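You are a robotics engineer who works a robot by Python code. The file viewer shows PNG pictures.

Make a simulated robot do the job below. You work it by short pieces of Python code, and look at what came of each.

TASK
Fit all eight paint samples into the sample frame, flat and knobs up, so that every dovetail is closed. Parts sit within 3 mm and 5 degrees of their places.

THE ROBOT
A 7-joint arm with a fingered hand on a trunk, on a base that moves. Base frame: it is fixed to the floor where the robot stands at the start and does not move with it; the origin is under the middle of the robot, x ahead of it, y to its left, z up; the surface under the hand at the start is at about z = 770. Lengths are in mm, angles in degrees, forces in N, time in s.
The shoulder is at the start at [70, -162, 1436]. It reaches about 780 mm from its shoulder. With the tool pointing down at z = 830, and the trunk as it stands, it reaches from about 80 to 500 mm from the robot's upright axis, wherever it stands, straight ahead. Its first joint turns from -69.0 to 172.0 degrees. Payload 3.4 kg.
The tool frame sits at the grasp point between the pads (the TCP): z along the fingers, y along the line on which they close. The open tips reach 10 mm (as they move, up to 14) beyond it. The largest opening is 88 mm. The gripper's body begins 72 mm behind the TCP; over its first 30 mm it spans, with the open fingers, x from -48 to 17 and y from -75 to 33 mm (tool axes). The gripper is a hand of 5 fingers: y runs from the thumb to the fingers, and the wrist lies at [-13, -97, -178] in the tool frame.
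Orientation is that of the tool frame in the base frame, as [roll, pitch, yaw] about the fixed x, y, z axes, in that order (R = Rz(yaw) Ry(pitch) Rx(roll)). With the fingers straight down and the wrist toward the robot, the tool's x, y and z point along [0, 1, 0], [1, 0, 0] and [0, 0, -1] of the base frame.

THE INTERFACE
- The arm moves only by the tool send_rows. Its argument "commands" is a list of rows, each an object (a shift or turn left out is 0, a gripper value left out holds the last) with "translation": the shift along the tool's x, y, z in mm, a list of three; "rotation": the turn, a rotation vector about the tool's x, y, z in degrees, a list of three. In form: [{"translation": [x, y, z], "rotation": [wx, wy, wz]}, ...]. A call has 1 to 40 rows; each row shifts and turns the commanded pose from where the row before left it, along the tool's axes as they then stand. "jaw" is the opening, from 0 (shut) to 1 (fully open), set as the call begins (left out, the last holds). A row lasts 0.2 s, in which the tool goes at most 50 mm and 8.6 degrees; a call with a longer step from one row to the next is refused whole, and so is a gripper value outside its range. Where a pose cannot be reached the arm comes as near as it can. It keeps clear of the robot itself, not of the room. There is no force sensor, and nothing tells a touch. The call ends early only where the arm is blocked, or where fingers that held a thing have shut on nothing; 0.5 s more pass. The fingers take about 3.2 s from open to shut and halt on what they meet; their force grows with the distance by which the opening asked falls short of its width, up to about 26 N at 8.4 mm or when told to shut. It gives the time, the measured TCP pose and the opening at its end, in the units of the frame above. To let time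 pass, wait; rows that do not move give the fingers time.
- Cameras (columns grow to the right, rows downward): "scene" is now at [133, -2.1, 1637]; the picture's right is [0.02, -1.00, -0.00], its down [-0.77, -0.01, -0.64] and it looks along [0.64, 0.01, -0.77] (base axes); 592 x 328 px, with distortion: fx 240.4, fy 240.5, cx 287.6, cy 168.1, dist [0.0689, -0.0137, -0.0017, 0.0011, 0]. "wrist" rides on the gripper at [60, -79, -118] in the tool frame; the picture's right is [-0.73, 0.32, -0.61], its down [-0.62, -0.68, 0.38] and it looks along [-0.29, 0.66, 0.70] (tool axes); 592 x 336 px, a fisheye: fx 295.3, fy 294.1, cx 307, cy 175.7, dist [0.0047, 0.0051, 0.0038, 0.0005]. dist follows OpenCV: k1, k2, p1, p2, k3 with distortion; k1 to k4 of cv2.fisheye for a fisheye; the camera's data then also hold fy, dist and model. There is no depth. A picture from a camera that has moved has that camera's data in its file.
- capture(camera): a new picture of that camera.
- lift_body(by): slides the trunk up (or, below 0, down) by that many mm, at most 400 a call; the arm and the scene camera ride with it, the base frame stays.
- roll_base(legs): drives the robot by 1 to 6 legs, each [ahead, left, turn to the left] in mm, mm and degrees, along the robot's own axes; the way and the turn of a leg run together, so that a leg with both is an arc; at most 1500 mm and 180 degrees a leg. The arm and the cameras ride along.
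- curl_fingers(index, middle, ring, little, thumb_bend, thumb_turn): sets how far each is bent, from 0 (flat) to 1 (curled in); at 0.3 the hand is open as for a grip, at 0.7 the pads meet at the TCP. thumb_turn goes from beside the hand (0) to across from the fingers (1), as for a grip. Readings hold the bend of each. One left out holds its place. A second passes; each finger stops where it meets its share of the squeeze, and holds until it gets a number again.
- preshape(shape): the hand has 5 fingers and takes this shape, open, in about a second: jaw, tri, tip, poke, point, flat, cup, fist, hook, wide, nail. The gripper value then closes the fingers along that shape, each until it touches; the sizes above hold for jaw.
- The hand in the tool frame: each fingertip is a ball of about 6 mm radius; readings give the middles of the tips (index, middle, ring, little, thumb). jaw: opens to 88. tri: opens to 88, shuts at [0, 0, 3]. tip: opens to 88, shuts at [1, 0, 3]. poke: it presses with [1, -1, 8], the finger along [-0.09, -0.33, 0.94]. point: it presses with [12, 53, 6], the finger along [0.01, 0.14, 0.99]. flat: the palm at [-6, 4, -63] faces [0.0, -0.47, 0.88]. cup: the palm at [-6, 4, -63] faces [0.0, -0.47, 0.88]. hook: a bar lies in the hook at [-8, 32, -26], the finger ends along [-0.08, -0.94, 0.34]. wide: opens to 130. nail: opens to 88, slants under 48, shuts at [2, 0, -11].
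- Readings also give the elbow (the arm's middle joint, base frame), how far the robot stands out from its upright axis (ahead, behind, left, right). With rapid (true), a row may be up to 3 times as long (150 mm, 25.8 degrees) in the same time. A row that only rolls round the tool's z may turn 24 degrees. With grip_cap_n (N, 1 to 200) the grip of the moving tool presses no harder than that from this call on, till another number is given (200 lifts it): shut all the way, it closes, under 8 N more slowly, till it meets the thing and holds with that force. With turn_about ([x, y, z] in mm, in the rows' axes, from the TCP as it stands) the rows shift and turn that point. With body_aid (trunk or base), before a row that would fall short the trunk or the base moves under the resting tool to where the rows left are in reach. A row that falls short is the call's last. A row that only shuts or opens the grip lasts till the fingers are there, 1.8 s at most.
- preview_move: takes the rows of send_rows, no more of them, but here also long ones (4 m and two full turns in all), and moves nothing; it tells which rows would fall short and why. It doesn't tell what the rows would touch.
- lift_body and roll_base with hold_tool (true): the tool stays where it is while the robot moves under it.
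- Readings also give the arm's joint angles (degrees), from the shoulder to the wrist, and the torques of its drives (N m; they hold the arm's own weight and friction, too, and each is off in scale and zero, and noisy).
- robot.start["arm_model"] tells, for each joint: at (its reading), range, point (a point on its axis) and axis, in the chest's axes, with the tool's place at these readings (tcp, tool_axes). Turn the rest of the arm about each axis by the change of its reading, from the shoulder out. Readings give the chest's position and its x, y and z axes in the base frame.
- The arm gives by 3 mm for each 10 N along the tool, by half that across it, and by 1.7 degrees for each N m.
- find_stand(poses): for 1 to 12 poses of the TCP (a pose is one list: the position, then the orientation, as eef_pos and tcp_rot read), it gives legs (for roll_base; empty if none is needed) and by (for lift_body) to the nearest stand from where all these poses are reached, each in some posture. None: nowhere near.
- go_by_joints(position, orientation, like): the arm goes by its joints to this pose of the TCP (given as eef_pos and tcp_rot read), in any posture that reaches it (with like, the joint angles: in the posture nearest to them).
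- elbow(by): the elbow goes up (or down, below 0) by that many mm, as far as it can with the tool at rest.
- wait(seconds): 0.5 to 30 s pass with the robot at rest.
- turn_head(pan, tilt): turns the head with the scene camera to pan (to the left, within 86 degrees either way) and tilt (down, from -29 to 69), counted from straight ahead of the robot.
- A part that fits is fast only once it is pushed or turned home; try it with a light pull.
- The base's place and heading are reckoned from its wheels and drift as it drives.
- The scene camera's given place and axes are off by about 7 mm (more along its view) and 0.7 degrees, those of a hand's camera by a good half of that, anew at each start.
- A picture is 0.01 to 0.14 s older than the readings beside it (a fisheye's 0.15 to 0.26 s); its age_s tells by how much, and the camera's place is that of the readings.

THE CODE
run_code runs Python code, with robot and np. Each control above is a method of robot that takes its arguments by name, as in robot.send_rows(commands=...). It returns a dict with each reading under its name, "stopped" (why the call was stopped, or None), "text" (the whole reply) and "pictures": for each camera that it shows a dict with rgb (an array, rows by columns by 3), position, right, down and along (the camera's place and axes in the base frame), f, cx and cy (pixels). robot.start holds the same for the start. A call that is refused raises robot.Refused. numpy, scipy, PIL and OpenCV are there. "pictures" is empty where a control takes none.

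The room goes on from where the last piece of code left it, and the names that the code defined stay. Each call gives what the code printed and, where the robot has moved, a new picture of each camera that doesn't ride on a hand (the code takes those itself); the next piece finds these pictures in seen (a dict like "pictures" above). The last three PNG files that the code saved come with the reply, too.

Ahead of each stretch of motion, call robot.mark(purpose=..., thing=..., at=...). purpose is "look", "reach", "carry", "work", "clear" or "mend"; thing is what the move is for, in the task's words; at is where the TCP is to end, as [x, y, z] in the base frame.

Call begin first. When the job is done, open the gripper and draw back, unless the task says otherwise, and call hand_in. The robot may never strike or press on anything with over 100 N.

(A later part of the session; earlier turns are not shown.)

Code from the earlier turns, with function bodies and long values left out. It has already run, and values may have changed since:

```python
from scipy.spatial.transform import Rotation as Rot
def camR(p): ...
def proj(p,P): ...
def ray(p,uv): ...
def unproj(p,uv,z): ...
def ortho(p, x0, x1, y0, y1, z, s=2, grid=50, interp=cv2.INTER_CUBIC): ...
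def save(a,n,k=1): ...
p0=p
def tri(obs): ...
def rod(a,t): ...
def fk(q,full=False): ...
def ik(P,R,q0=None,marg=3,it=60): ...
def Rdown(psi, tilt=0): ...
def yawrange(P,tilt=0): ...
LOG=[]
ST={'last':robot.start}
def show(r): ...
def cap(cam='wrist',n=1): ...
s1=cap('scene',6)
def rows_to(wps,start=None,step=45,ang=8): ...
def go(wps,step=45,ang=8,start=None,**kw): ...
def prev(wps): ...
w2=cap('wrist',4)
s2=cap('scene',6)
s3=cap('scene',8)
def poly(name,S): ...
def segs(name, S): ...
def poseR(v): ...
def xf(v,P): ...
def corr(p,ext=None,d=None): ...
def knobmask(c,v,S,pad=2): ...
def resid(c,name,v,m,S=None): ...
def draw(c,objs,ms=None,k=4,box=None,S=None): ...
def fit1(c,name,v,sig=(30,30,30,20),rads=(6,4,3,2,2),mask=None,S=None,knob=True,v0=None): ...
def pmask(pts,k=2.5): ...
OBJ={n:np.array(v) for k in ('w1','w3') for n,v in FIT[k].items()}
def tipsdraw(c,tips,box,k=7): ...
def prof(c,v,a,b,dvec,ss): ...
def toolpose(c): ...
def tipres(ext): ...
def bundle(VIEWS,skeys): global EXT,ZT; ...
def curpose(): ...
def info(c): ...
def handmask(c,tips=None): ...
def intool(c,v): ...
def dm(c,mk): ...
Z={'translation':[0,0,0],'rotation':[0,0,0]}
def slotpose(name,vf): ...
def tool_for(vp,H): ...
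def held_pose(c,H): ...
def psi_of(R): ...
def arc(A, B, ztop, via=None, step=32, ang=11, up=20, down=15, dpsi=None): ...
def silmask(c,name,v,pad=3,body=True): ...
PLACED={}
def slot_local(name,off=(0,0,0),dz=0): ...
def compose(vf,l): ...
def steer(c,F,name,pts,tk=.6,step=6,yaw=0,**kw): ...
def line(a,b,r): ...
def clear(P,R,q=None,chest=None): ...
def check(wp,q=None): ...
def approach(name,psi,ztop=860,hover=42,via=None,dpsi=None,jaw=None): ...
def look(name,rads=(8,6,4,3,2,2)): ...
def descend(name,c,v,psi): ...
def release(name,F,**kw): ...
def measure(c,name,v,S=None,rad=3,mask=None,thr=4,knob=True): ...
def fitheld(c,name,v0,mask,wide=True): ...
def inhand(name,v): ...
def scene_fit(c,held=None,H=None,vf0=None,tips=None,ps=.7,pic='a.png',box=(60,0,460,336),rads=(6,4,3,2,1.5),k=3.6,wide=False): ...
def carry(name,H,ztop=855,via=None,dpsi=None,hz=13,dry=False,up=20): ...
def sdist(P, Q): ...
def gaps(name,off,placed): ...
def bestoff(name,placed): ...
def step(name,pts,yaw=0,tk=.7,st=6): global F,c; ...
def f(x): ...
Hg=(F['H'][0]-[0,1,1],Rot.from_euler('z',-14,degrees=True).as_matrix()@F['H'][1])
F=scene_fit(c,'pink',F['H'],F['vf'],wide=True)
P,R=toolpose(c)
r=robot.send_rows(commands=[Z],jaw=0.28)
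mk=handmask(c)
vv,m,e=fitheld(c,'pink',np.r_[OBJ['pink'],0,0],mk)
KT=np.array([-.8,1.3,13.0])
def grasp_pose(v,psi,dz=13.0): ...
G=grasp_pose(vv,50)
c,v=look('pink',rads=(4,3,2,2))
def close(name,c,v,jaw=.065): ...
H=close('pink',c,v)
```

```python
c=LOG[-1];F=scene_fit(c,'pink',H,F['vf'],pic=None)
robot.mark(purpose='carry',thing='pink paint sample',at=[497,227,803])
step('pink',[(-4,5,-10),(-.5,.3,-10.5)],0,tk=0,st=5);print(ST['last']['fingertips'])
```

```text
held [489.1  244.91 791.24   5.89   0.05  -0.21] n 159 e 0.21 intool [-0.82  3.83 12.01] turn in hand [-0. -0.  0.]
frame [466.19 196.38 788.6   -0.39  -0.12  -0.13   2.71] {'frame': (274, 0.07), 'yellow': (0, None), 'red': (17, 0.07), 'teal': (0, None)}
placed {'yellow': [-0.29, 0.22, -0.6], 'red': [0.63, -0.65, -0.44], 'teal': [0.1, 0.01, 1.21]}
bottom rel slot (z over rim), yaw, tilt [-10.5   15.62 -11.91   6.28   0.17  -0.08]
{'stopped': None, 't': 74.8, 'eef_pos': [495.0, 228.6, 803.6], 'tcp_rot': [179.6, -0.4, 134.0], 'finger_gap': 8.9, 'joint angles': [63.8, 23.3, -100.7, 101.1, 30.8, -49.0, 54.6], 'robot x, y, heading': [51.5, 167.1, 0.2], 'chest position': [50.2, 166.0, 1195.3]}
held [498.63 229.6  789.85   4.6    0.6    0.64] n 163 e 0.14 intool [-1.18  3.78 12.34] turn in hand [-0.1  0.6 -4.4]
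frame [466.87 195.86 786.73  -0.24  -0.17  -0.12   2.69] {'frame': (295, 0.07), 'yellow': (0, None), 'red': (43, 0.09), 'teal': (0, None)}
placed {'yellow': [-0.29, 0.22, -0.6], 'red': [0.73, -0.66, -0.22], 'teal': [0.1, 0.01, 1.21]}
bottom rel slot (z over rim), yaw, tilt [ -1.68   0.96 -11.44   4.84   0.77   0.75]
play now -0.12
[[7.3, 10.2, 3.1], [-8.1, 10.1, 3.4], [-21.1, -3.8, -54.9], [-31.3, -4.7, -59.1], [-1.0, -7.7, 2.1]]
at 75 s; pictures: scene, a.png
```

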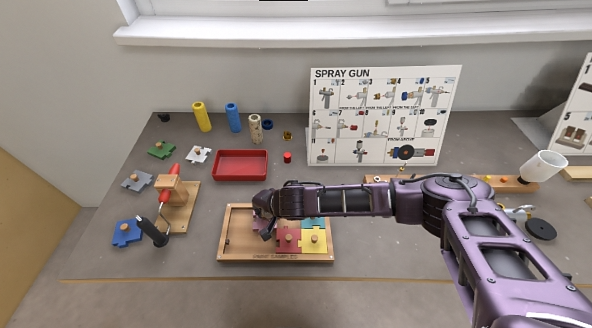

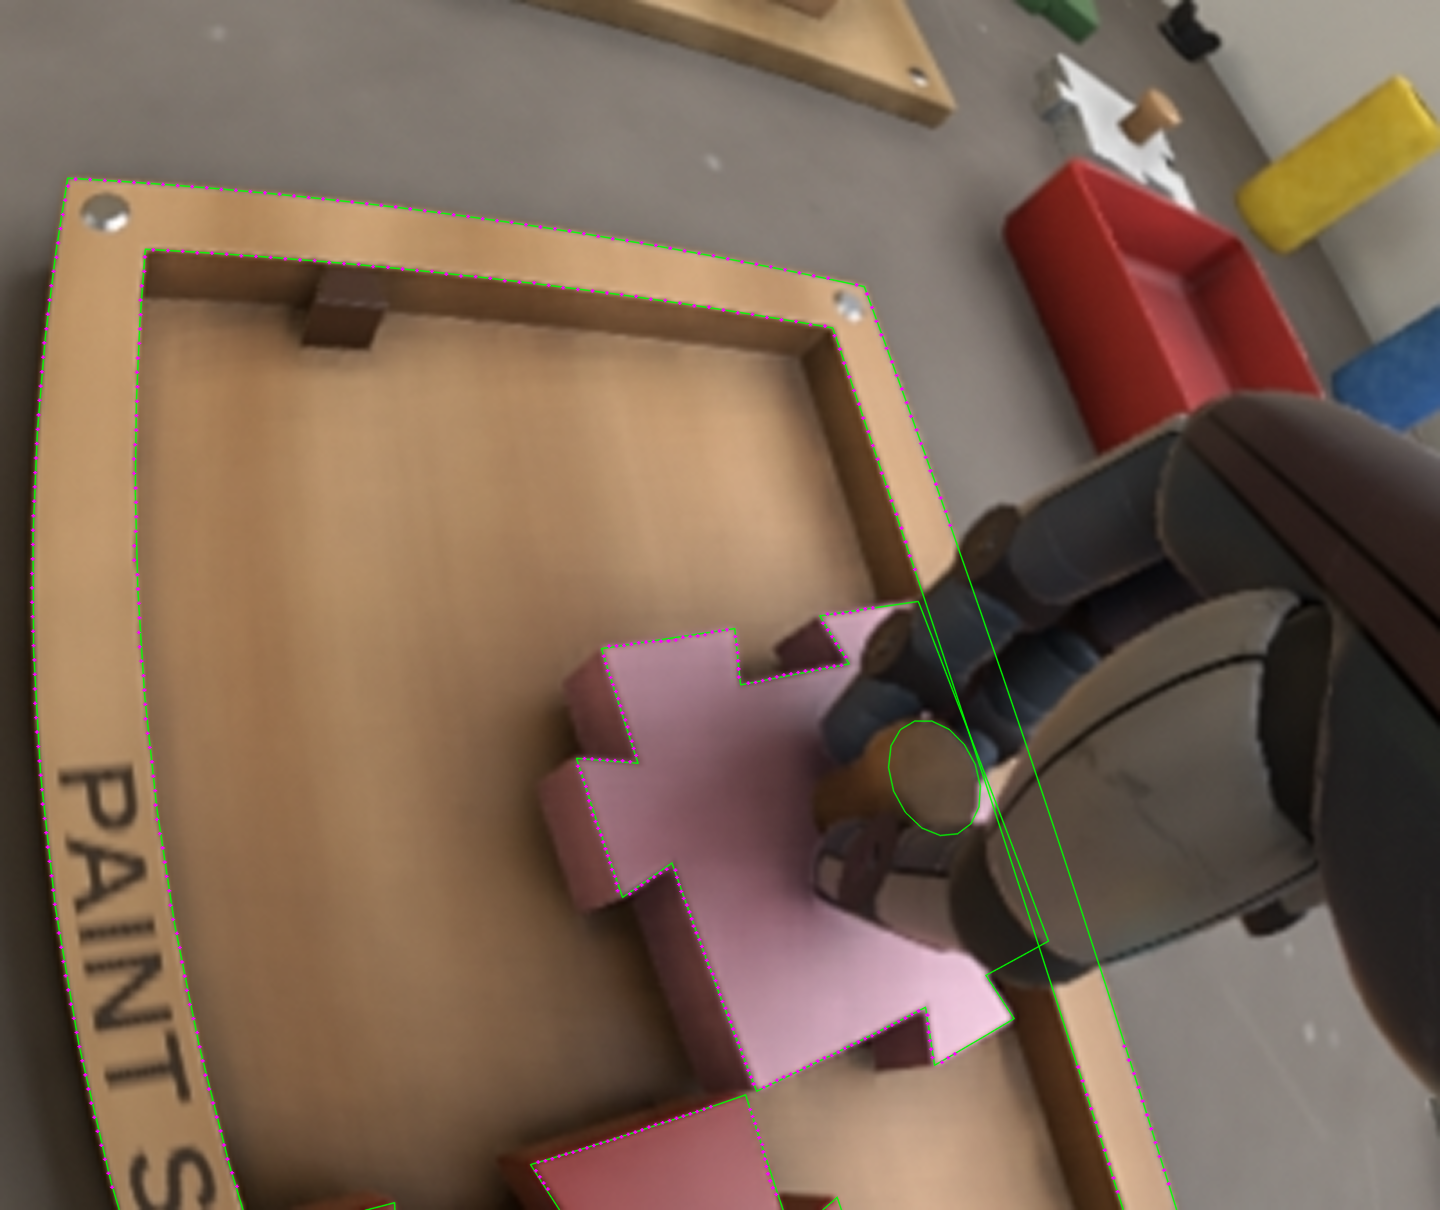

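```python
step('pink',[(-.8,.6,-9.5),(.2,0,-9.5)],0,tk=0,st=5);print(ST['last']['fingertips'])
```

```text
{'stopped': None, 't': 76.2, 'eef_pos': [498.7, 227.1, 805.4], 'tcp_rot': [179.8, -0.3, 128.9], 'finger_gap': 8.3, 'joint angles': [63.2, 22.9, -99.6, 101.8, 28.5, -53.3, 59.8], 'robot x, y, heading': [51.5, 167.1, 0.2], 'chest position': [50.2, 166.0, 1194.9]}
held [500.93 227.04 791.16  -0.2    0.26   1.14] n 163 e 0.23 intool [-1.27  3.68 12.72] turn in hand [ 0.6  0.1 -0.3]
frame [466.14 195.03 786.2   -0.33  -0.17  -0.14   2.7 ] {'frame': (302, 0.08), 'yellow': (0, None), 'red': (41, 0.06), 'teal': (0, None)}
placed {'yellow': [-0.29, 0.22, -0.6], 'red': [0.29, -0.64, 0.07], 'teal': [0.1, 0.01, 1.21]}
bottom rel slot (z over rim), yaw, tilt [ 1.2  -0.8  -9.62  0.12  0.43  1.27]
play now -0.44
[[7.6, 9.2, 2.8], [-6.9, 9.3, 3.7], [-21.1, -3.8, -54.9], [-31.3, -4.7, -59.1], [-0.4, -8.8, 1.9]]
at 76 s; pictures: scene, a.png
```

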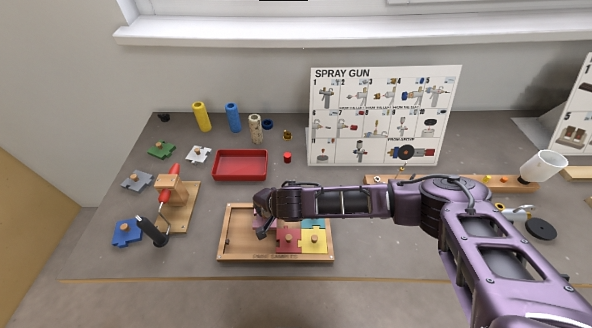

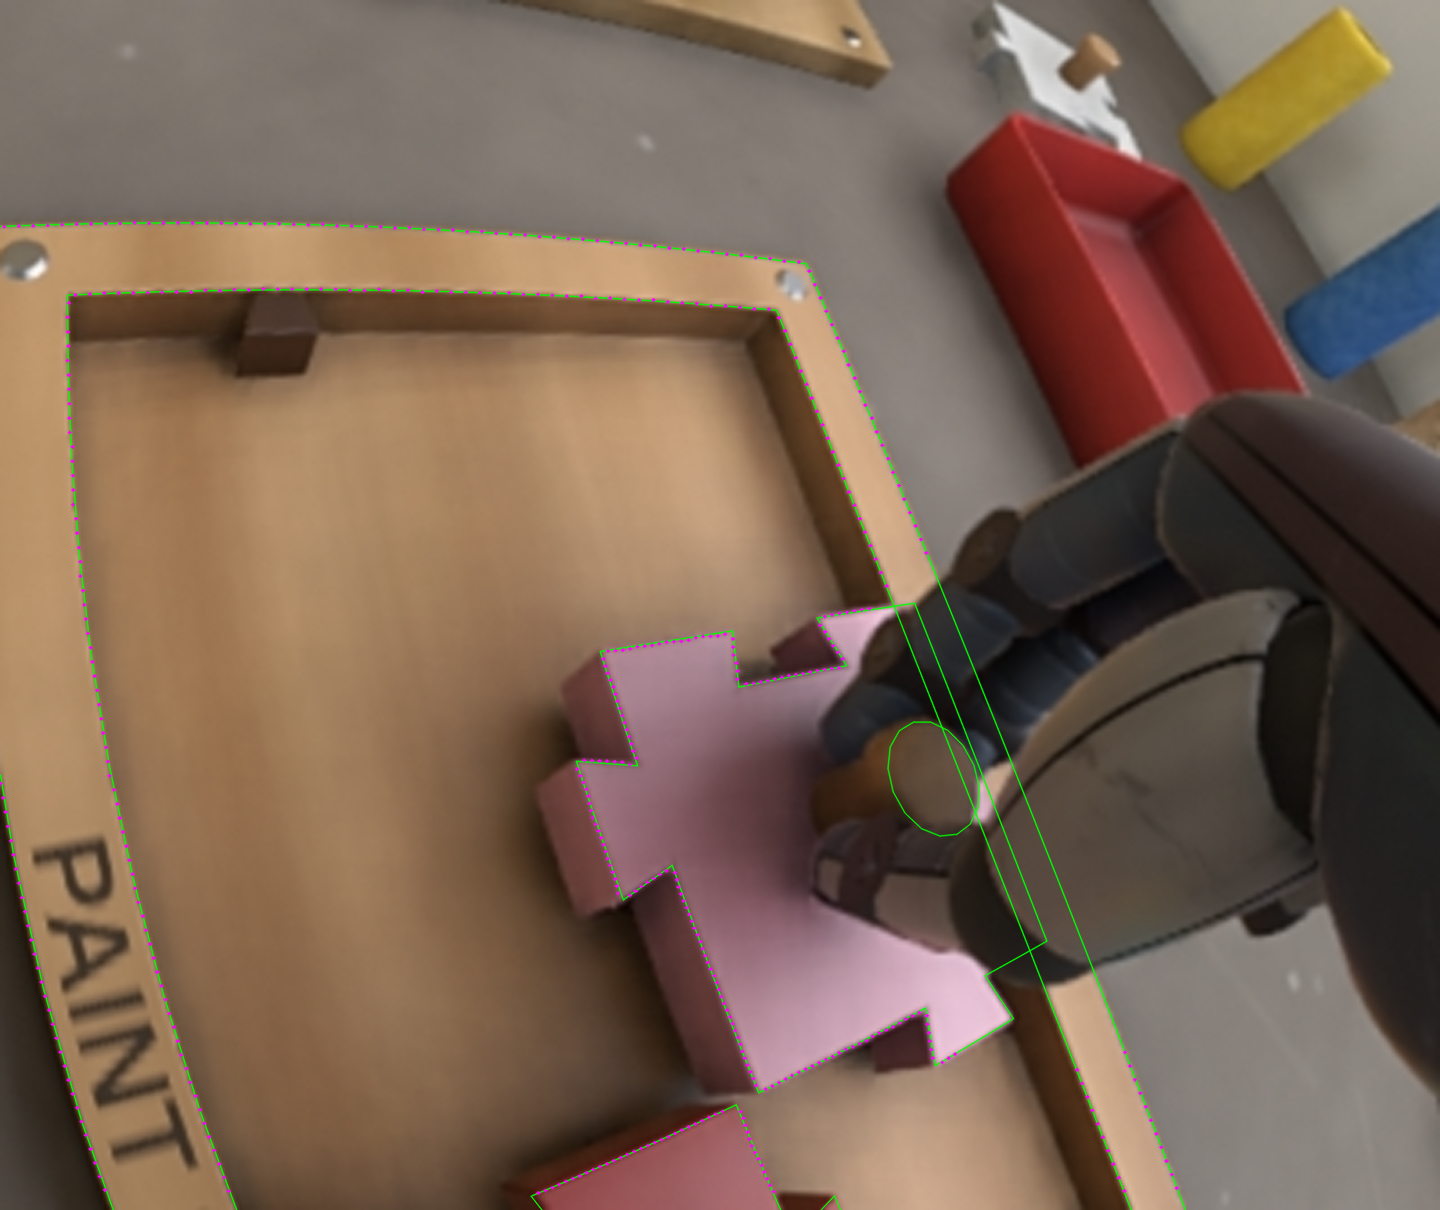

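```python
step('pink',[(.2,.1,-10.5),(.2,.1,-12.2)],0,tk=0,st=5);print(ST['last']['fingertips'])
e=F['err']
if abs(e[0]-.2)<.6 and abs(e[1])<.6 and abs(e[3])<.9:
    c,F2=release('pink',F)
```

```text
{'stopped': None, 't': 77.0, 'eef_pos': [495.6, 226.8, 804.1], 'tcp_rot': [179.8, -0.3, 129.0], 'finger_gap': 8.4, 'joint angles': [62.8, 22.8, -99.7, 101.6, 28.2, -53.1, 59.8], 'robot x, y, heading': [51.5, 167.1, 0.2], 'chest position': [50.2, 166.0, 1194.9]}
held [500.95 228.22 790.32   0.12   0.94   1.01] n 164 e 0.2 intool [-1.21  3.49 12.73] turn in hand [-0.6  0.4 -0.2]
frame [466.61 196.15 786.97  -0.25  -0.14  -0.04   2.7 ] {'frame': (302, 0.07), 'yellow': (0, None), 'red': (42, 0.06), 'teal': (0, None)}
placed {'yellow': [-0.29, 0.22, -0.6], 'red': [0.26, -0.66, 0.14], 'teal': [0.1, 0.01, 1.21]}
bottom rel slot (z over rim), yaw, tilt [  0.84  -0.62 -11.19   0.37   1.07   1.04]
play now -0.22
[[7.6, 9.2, 2.8], [-6.9, 9.3, 3.7], [-21.1, -3.8, -54.9], [-31.3, -4.7, -59.1], [-0.4, -8.8, 1.9]]
at 77 s; pictures: scene, a.png
```

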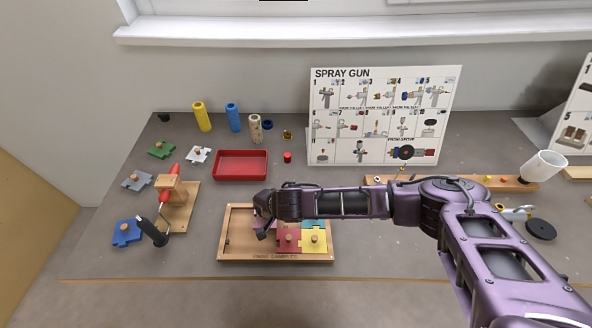

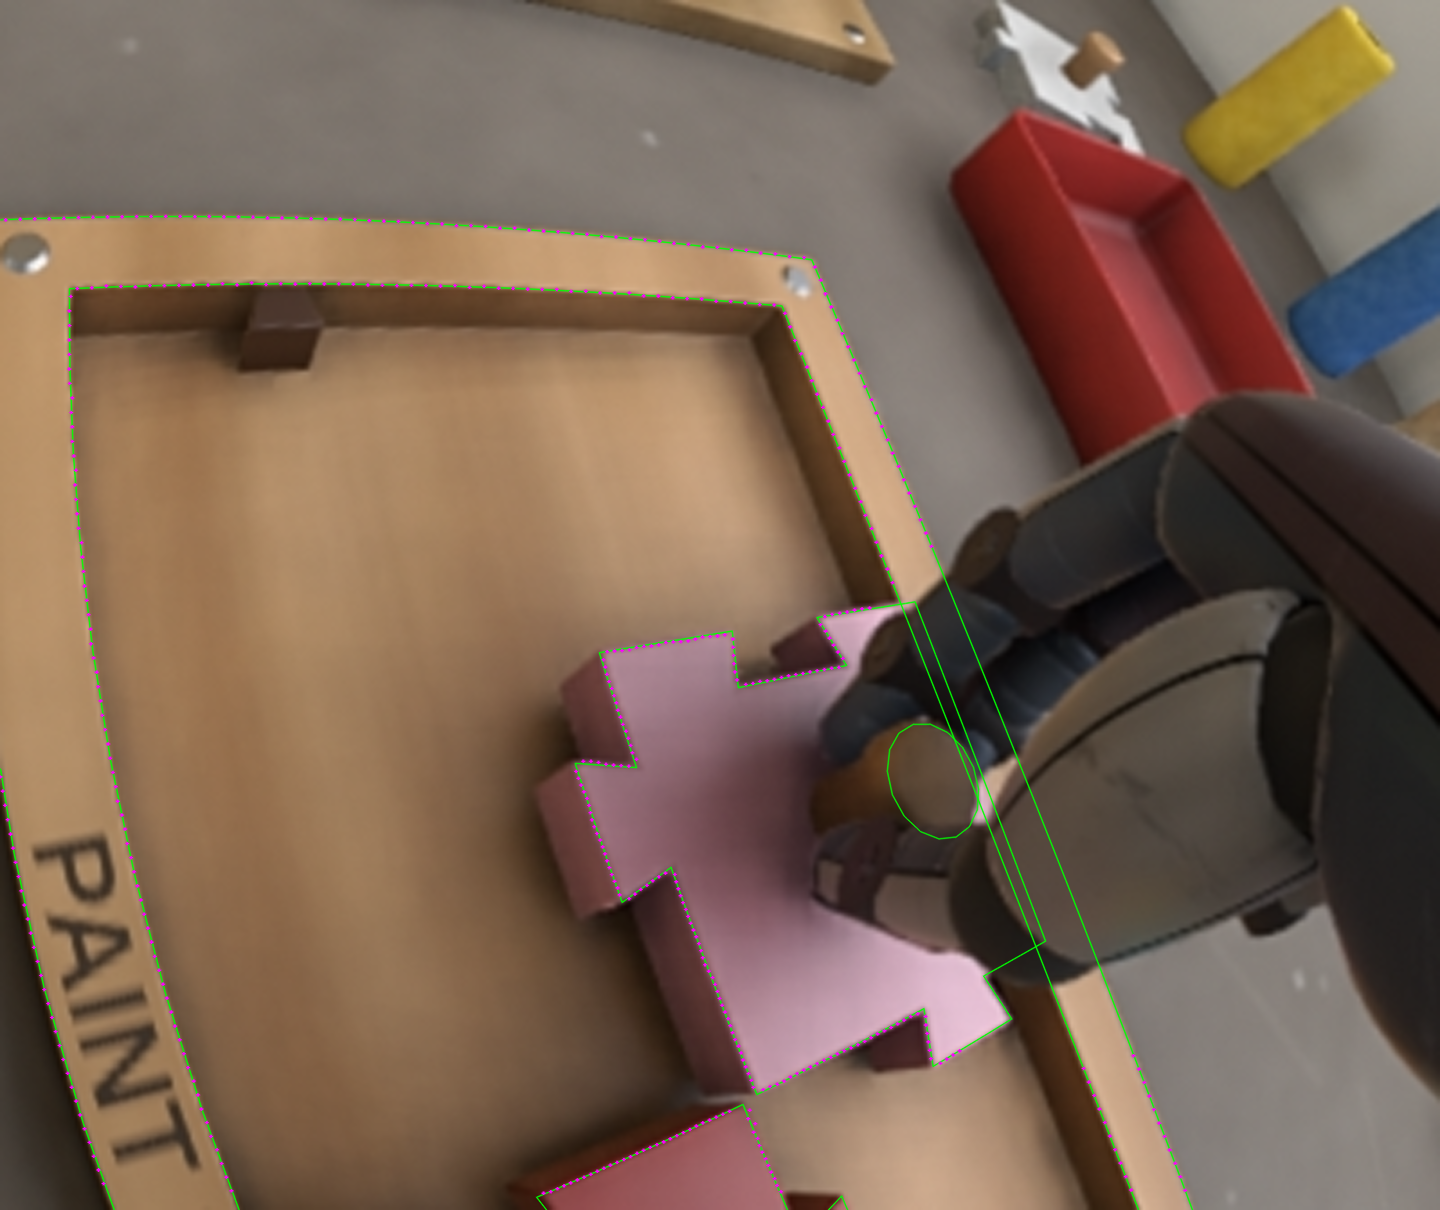

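```python
step('pink',[(.1,.35,-11.9)],F['err'][3],tk=0,st=5)
e=F['err']
if abs(e[0]-.2)<.6 and abs(e[1])<.6 and abs(e[3])<.9:
    c,F2=release('pink',F)
    PLACED['pink']=F2['off']['pink'];bestoff('grey',PLACED);bestoff('green',PLACED)
```

```text
{'stopped': None, 't': 77.3, 'eef_pos': [495.5, 226.8, 803.9], 'tcp_rot': [179.8, -0.2, 129.0], 'finger_gap': 8.4, 'joint angles': [62.8, 22.8, -99.7, 101.6, 28.2, -53.1, 59.8], 'robot x, y, heading': [51.5, 167.1, 0.2], 'chest position': [50.2, 166.0, 1194.9]}
held [500.99 228.15 790.18   0.27   0.37   0.29] n 165 e 0.22 intool [-1.32  3.5  12.72] turn in hand [-0.2 -0.9 -0.2]
frame [466.86 196.04 787.6   -0.26  -0.15  -0.06   2.7 ] {'frame': (303, 0.07), 'yellow': (0, None), 'red': (42, 0.06), 'teal': (0, None)}
placed {'yellow': [-0.29, 0.22, -0.6], 'red': [0.3, -0.65, 0.06], 'teal': [0.1, 0.01, 1.21]}
bottom rel slot (z over rim), yaw, tilt [  0.8   -0.71 -11.98   0.53   0.52   0.35]
play now -0.27
at 77 s; pictures: scene, a.png
```

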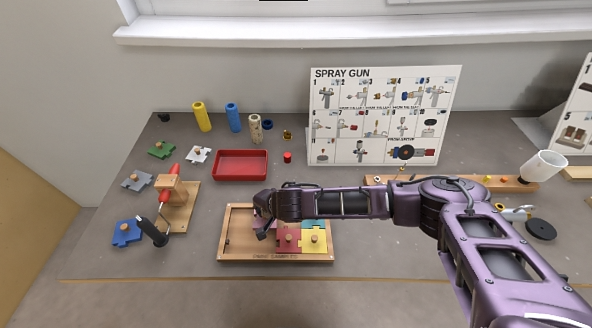

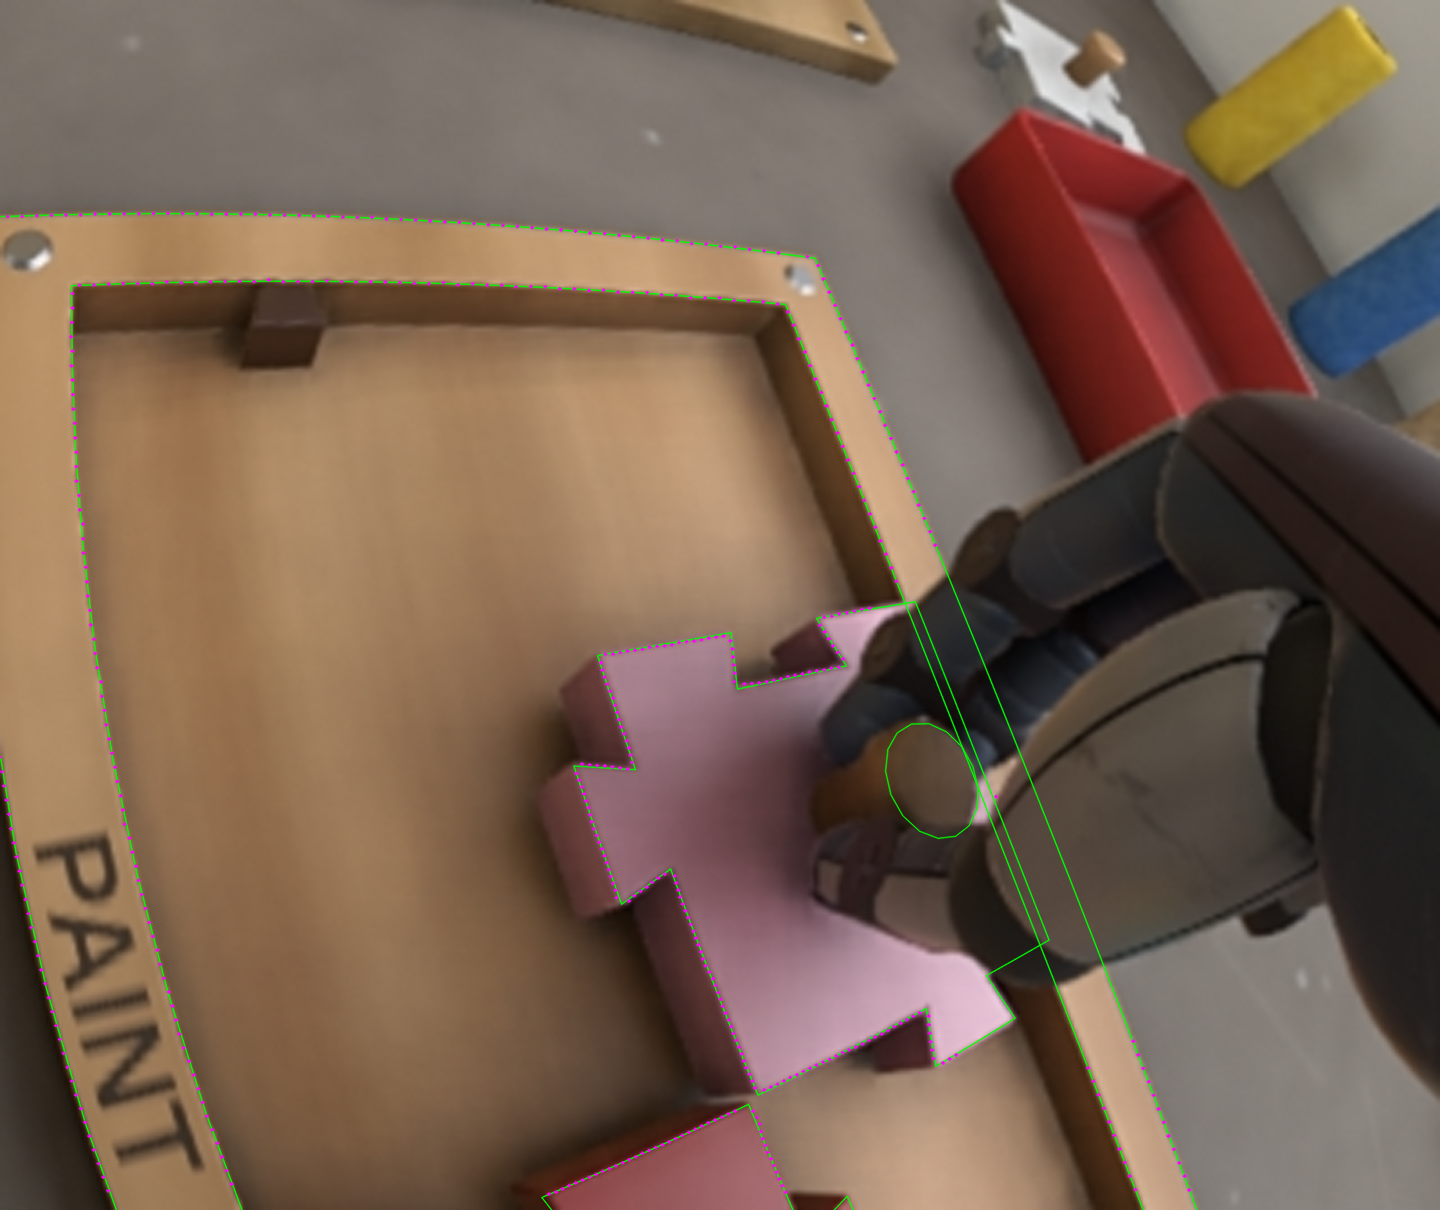

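```python
for o in([.8,-.7,.5],[.8,0,.5],[.3,0,.3],[.3,.6,.3],[.3,1.2,.3]):
    PL=dict(PLACED);PL['pink']=np.array(o);print(o);bestoff('grey',PL);bestoff('green',PL)
```

```text
[0.8, -0.7, 0.5]
best [ 0.26 -0.16  0.12] play 0.29
best [ 0.43 -0.62 -0.24] play 0.73
[0.8, 0, 0.5]
best [ 0.31  0.05 -0.09] play 0.33
best [ 0.33 -0.31 -0.09] play 1.02
[0.3, 0, 0.3]
best [0.01 0.06 0.11] play 0.51
best [ 0.18 -0.26  0.08] play 0.96
[0.3, 0.6, 0.3]
best [0.07 0.09 0.06] play 0.51
best [0.16 0.2  0.1 ] play 0.91
[0.3, 1.2, 0.3]
best [0.15 0.08 0.01] play 0.47
best [0.15 0.66 0.13] play 0.78
at 77 s; pictures: none, as the robot has not moved
```

```python
step('pink',[(-.1,.6,-11.7)],F['err'][3],tk=0,st=5)
e=F['err']
if abs(e[0]-.1)<.6 and -.35<e[1]<1.1 and abs(e[3])<1:
    c,F2=release('pink',F)
    PLACED['pink']=F2['off']['pink'];bestoff('grey',PLACED);bestoff('green',PLACED)
```

```text
{'stopped': None, 't': 78.0, 'eef_pos': [495.6, 229.0, 802.8], 'tcp_rot': [179.8, -0.3, 129.0], 'finger_gap': 9.1, 'joint angles': [62.6, 22.4, -99.6, 101.6, 27.9, -53.5, 60.0], 'robot x, y, heading': [51.5, 167.1, 0.2], 'chest position': [50.0, 165.9, 1194.9]}
held [498.27 229.99 790.42  -1.26   0.25  -0.3 ] n 164 e 0.17 intool [-1.11  3.48 12.5 ] turn in hand [-0.4 -0.5  1.6]
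frame [466.16 195.34 788.26  -0.24  -0.16  -0.07   2.7 ] {'frame': (301, 0.06), 'yellow': (0, None), 'red': (37, 0.06), 'teal': (0, None)}
placed {'yellow': [-0.29, 0.22, -0.6], 'red': [0.19, -0.64, -0.03], 'teal': [0.1, 0.01, 1.21]}
bottom rel slot (z over rim), yaw, tilt [ -1.07   1.78 -12.38  -1.02   0.41  -0.23]
play now 1.32
at 78 s; pictures: scene, a.png
```

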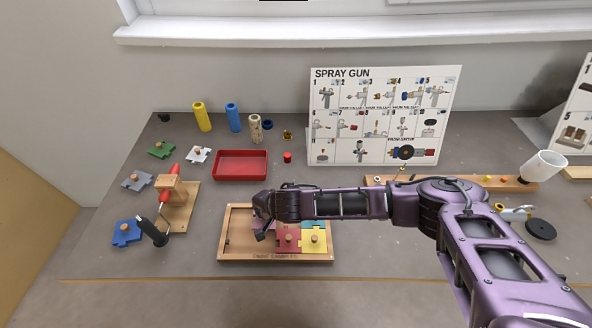

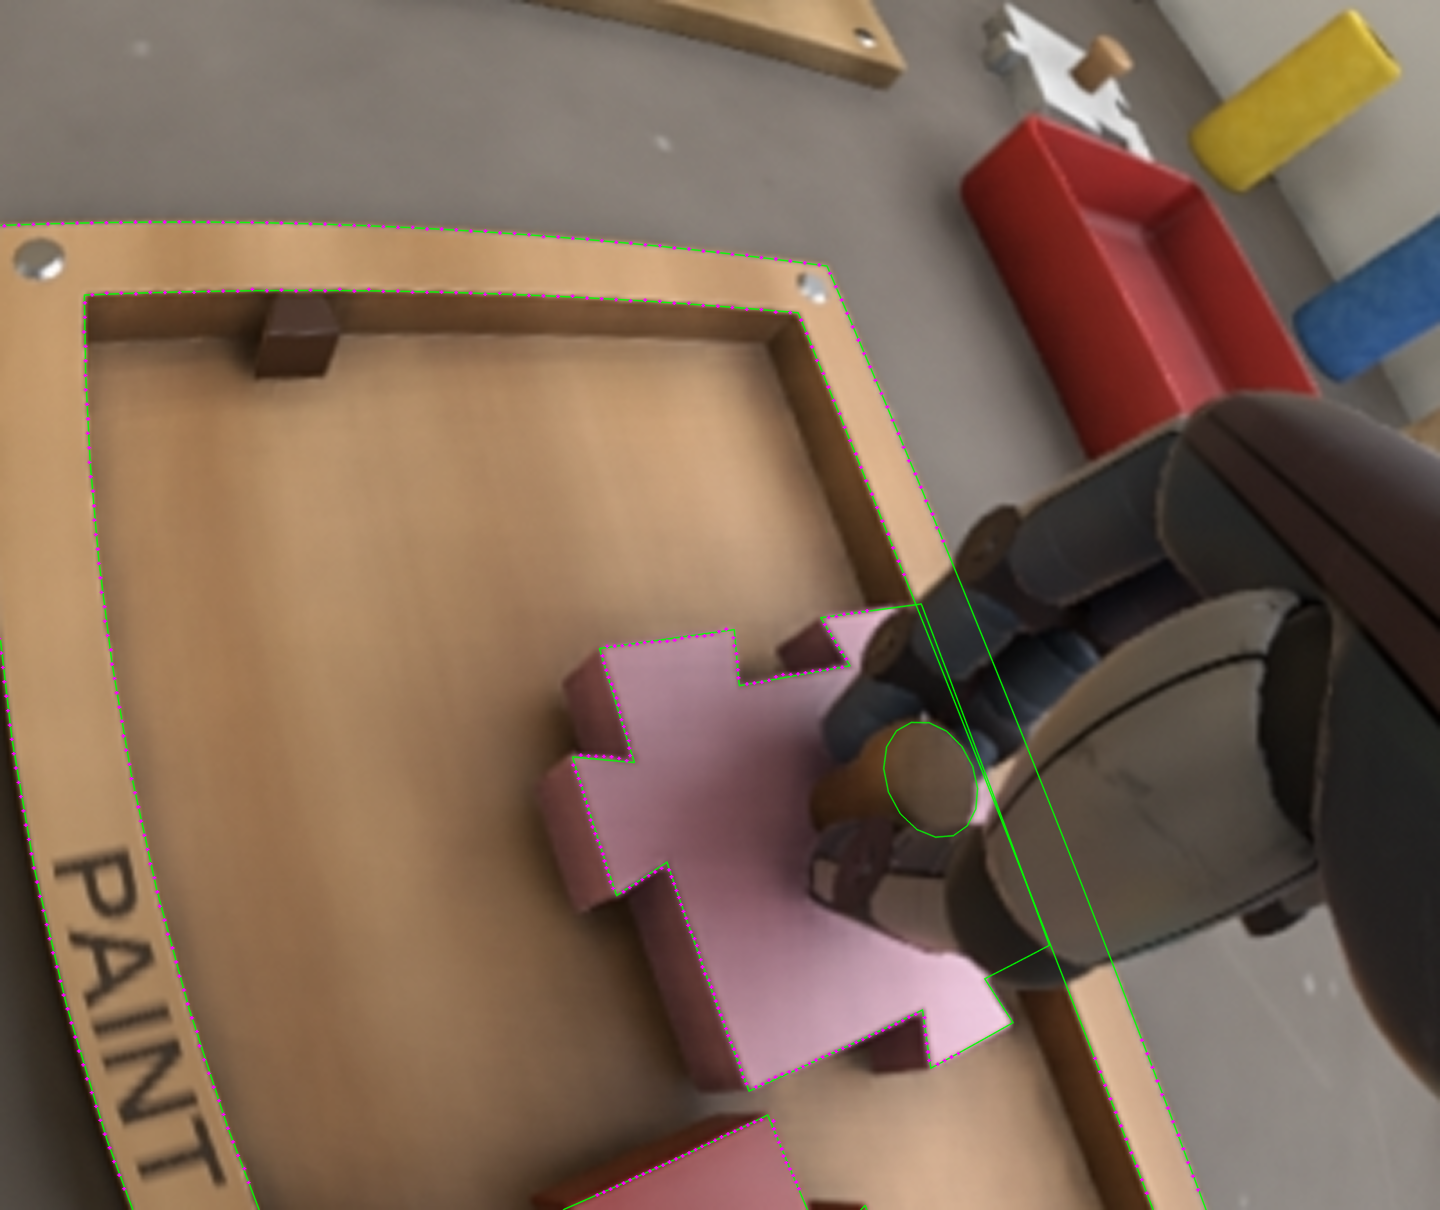

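```python
def go(wps,step=45,ang=8,start=None,settle=0,**kw):
    rows=rows_to(wps,start,step,ang)+[Z]*settle
    r=robot.send_rows(commands=rows,**kw);show(r);return r
def step(name,pts,yaw=0,tk=.7,st=6,settle=2,wide=False):
    global c,F
    steer(c,F,name,pts,tk=tk,step=st,yaw=yaw,settle=settle)
    c=cap('wrist',4);F=scene_fit(c,name,F['H'],F['vf'],wide=wide);e=F['err'];print('play now',gaps(name,e[[0,1,3]],F['off']).min().round(2))
step('pink',[(.4,.0,-11.7)],.2,tk=0,st=5)
e=F['err']
if abs(e[0]-.1)<.6 and -.35<e[1]<1.1 and abs(e[3])<1:
    c,F2=release('pink',F)
    PLACED['pink']=F2['off']['pink'];bestoff('grey',PLACED);bestoff('green',PLACED)
```

```text
{'stopped': None, 't': 78.8, 'eef_pos': [496.7, 228.7, 803.0], 'tcp_rot': [179.4, 0.1, 130.0], 'finger_gap': 7.6, 'joint angles': [62.8, 22.9, -99.8, 101.6, 28.0, -52.4, 59.0], 'robot x, y, heading': [51.5, 167.2, 0.2], 'chest position': [49.9, 166.0, 1194.9]}
held [500.4  228.82 789.68  -0.95   0.13  -0.56] n 160 e 0.19 intool [-1.23  3.88 12.67] turn in hand [0.2 0.1 0.7]
frame [466.13 196.1  787.55  -0.26  -0.19  -0.1    2.7 ] {'frame': (303, 0.05), 'yellow': (0, None), 'red': (43, 0.06), 'teal': (0, None)}
placed {'yellow': [-0.29, 0.22, -0.6], 'red': [0.35, -0.65, -0.0], 'teal': [0.1, 0.01, 1.21]}
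bottom rel slot (z over rim), yaw, tilt [  1.14  -0.15 -12.42  -0.69   0.32  -0.45]
play now -0.7
at 79 s; pictures: scene, a.png
```

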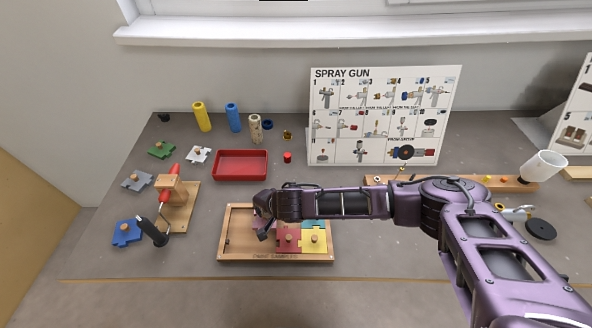

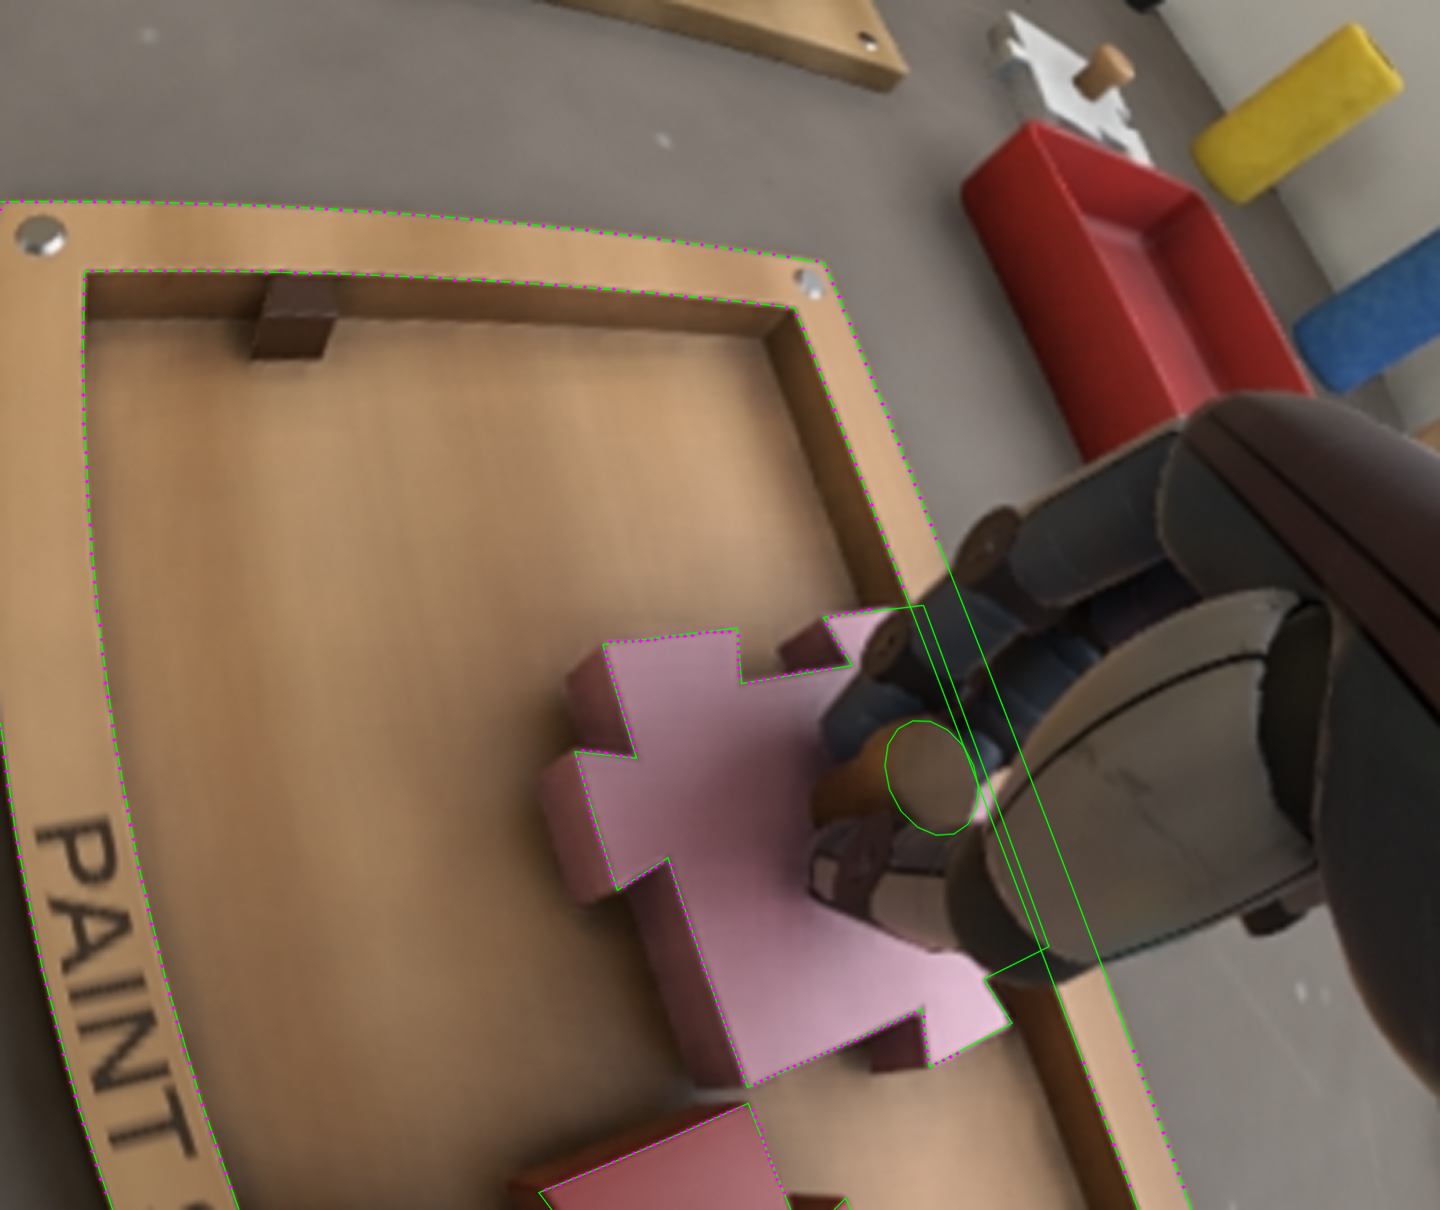

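```python
c,F2=release('pink',F)
PLACED['pink']=F2['off']['pink'];bestoff('grey',PLACED);bestoff('green',PLACED)
print(ST['last']['fingertips'])
# left obstacles from the rectified views
def px(p,x,y,z=782): return (p,proj(p,np.array([x,y,z],float)))
def o25(p,u,v): return px(p,850-v/2.5,730-u/2.5)
def o18(p,u,v): return (corr(p),px(p,850-v/1.8,730-u/1.8)[1])
def o13(p,u,v): return px(p,1000-v/1.3,800-u/1.3,780)
print('post screw',tri([o25(s1,530,577),o25(s2,510,552),o25(s3,482,525),o13(p0,332,485),o18(w2,222,425)]))
print('handle tip',tri([o25(s1,500,398),o25(s2,482,377),o25(s3,455,349),o13(p0,325,393),o18(w2,228,284)]))
print('roller top',tri([o25(s1,422,897),o25(s2,384,872),o25(s3,337,840),o13(p0,263,650)]))
print('roller bottom',tri([o25(s1,580,1015),o25(s2,574,1017),o25(s3,568,1019),o13(p0,382,722),o18(w2,382,747)]))
s4=cap('scene',4)
save(s4['rgb'][60:328,0:300],'b.png',4)
```

```text
{'stopped': None, 't': 80.4, 'eef_pos': [496.6, 228.8, 802.9], 'tcp_rot': [179.4, 0.1, 130.0], 'finger_gap': 35.2, 'joint angles': [62.8, 22.9, -99.8, 101.6, 28.0, -52.4, 59.0], 'robot x, y, heading': [51.5, 167.1, 0.2], 'chest position': [49.9, 165.9, 1194.9]}
frame [466.13 195.9  787.62  -0.27  -0.22  -0.1    2.65] {'frame': (300, 0.06), 'yellow': (0, None), 'red': (43, 0.07), 'teal': (0, None), 'pink': (137, 0.21)}
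placed {'yellow': [-0.29, 0.22, -0.6], 'red': [0.42, -0.73, 0.11], 'teal': [0.1, 0.01, 1.21], 'pink': [0.64, -0.25, -0.82]}
best [-0.02 -0.11  0.15] play 0.35
best [ 0.27  0.26 -0.08] play 0.88
[[7.6, 23.3, 3.3], [-7.3, 23.1, 2.8], [-21.4, -6.1, -47.3], [-31.0, -6.8, -54.7], [-0.2, -25.0, 1.6]]
post screw (array([569.65832107, 479.86639418, 875.49079822]), [array([-0.3,  0.5]), array([-0.3,  0.5]), array([0.2, 0.2]), array([0.9, 0.6]), array([ 2.8, -1.8])])
handle tip (array([642.54883396, 497.52766398, 859.3508    ]), [array([-0.4,  0.5]), array([-0.1,  0.4]), array([0.7, 0.4]), array([0.1, 0.6]), array([ 3.1, -1.4])])
roller top (array([437.22376358, 494.06610628, 927.08946026]), [array([-0.3,  0.5]), array([-0. ,  0.1]), array([ 0.2, -0.6]), array([ 0.3, -0.1])])
roller bottom (array([435.82004324, 491.92454126, 799.27283069]), [array([-0.5,  0.9]), array([0. , 0.4]), array([ 0.7, -0.3]), array([0.6, 0.5]), array([ 2.2, -2.2])])
at 80 s; pictures: scene, a.png, b.png
```

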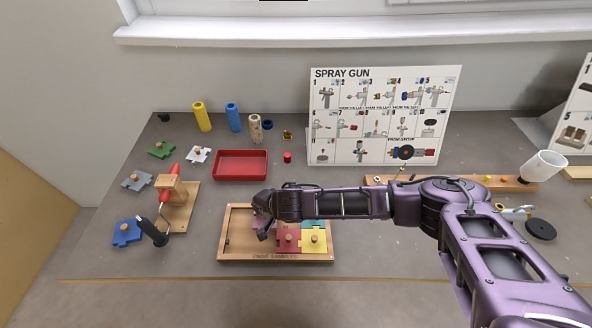

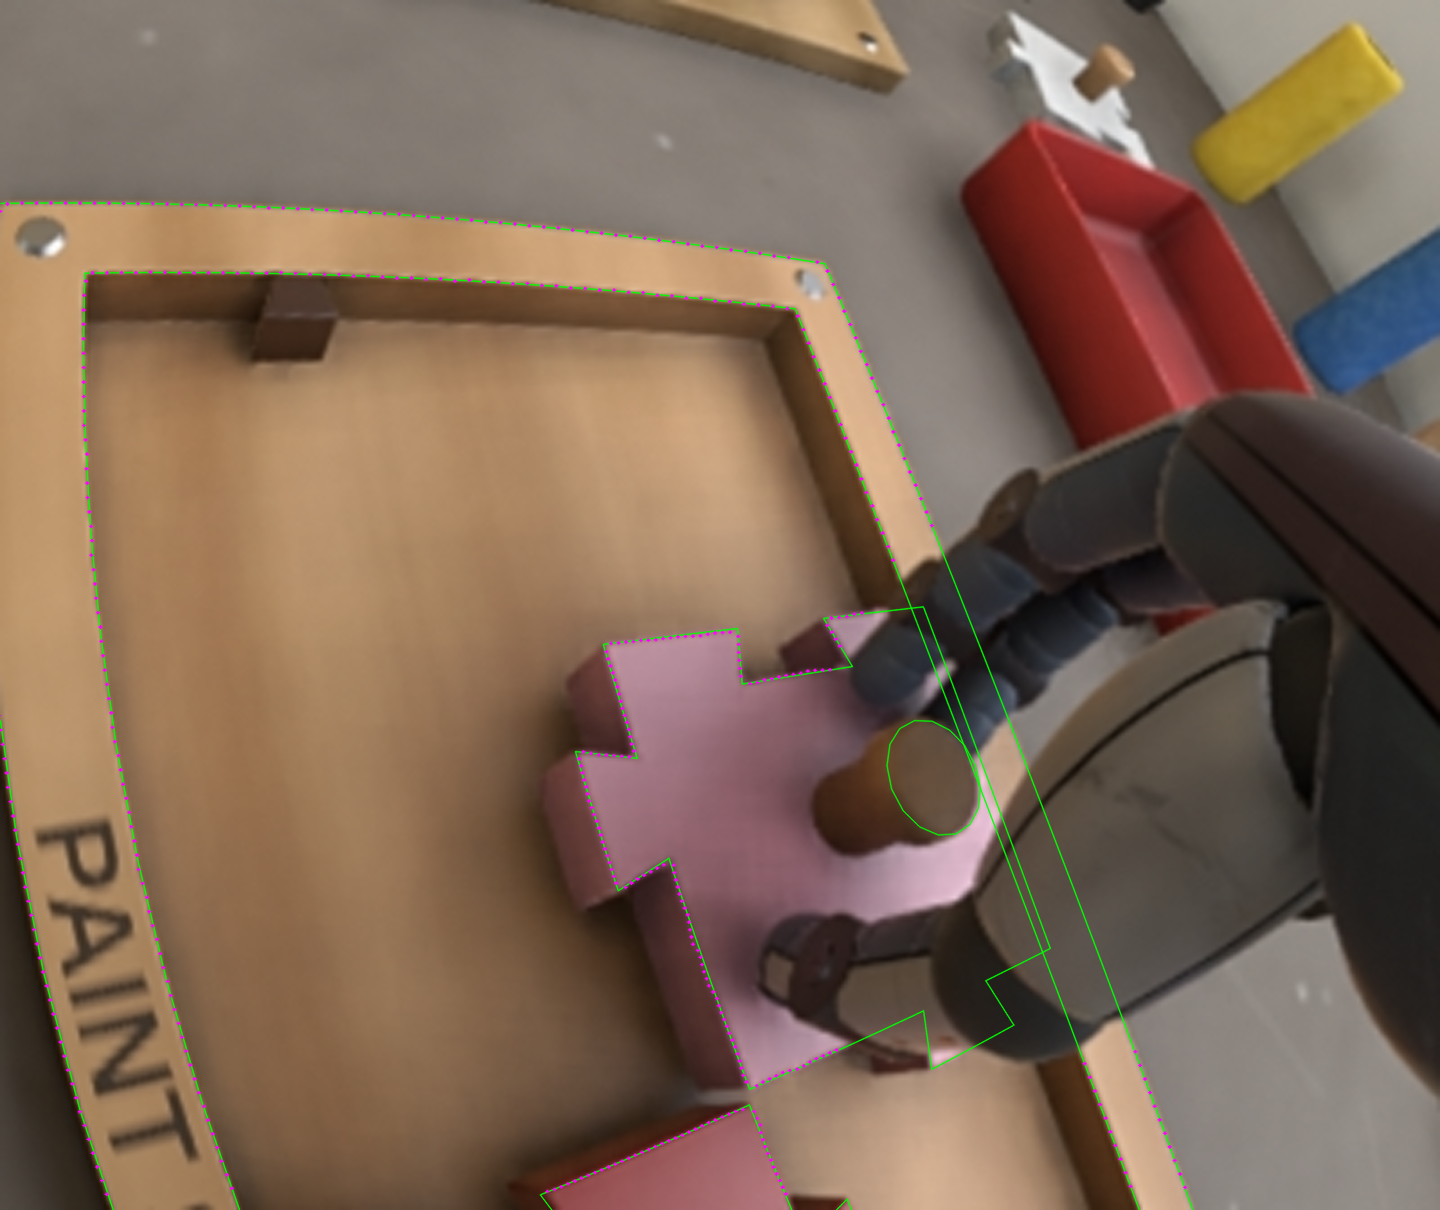

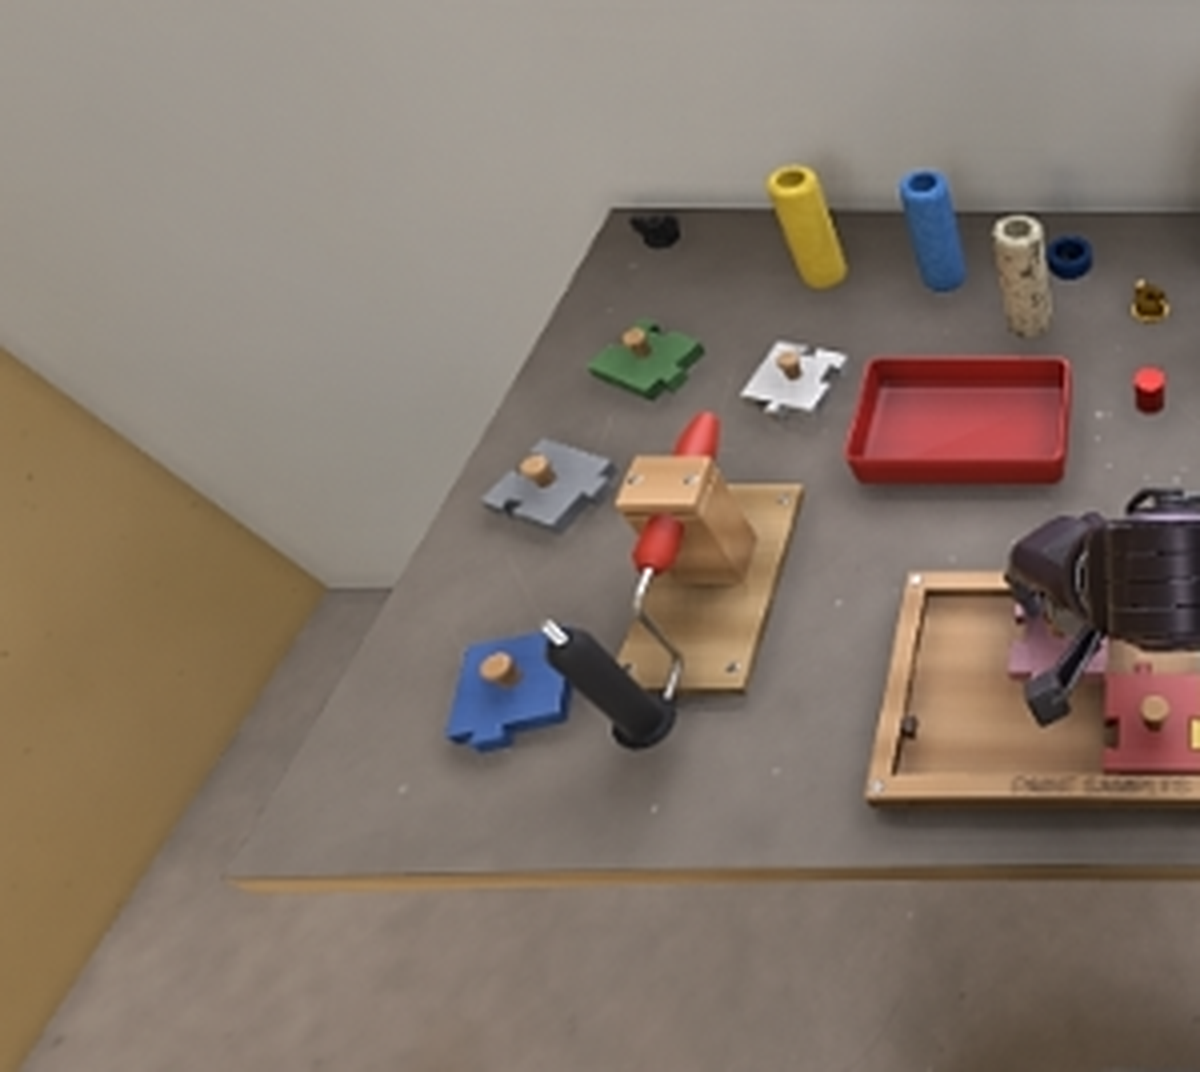

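```python
print('wall corner',unproj(s4,[[82,207],[5,326]],0).round())
tc=[cc for cc in LOG if cc['model']=='fisheye' and 95<psi_of(toolpose(cc)[1])<110][0]
save(tc['rgb'],'a.png',2.2)
save(ortho(corr(tc),-900,700,0,1700,0,.55,grid=200),'b.png')
OBJ.update({'white':np.array([750,481,781,-102.]),'green':np.array([771,612,781,-24.]),'grey':np.array([630,645,781,-18.]),'blue':np.array([470,597,781,14.])})
for ch in([80,560,1195],[80,620,1195],[130,620,1195]):
    print(ch)
    for n in('white','green','grey','blue'):
        print(n,yawrange(OBJ[n][:3]+[0,0,13]-ch),yawrange(slotpose(n,OBJ['frame'])[:3]+[0,0,16]-ch))
```

```text
wall corner [[ 995. 1504.    0.]
 [ 360. 1492.    0.]]
[80, 560, 1195]
white (-30, 30) (-30, 180)
green None (-60, 180)
grey (-50, 90) (-120, 100)
blue (-40, 180) (-90, 180)
[80, 620, 1195]
white (-40, 30) (-60, 180)
green None (-110, 170)
grey (-20, 100) (-120, 80)
blue (-40, 180) (-110, 150)
[130, 620, 1195]
white (-70, 60) (-40, 70)
green (-30, 50) (-70, 70)
grey (-20, 130) (-120, 90)
blue (20, 180) (-90, 180)
at 80 s; pictures: a.png, b.png
```

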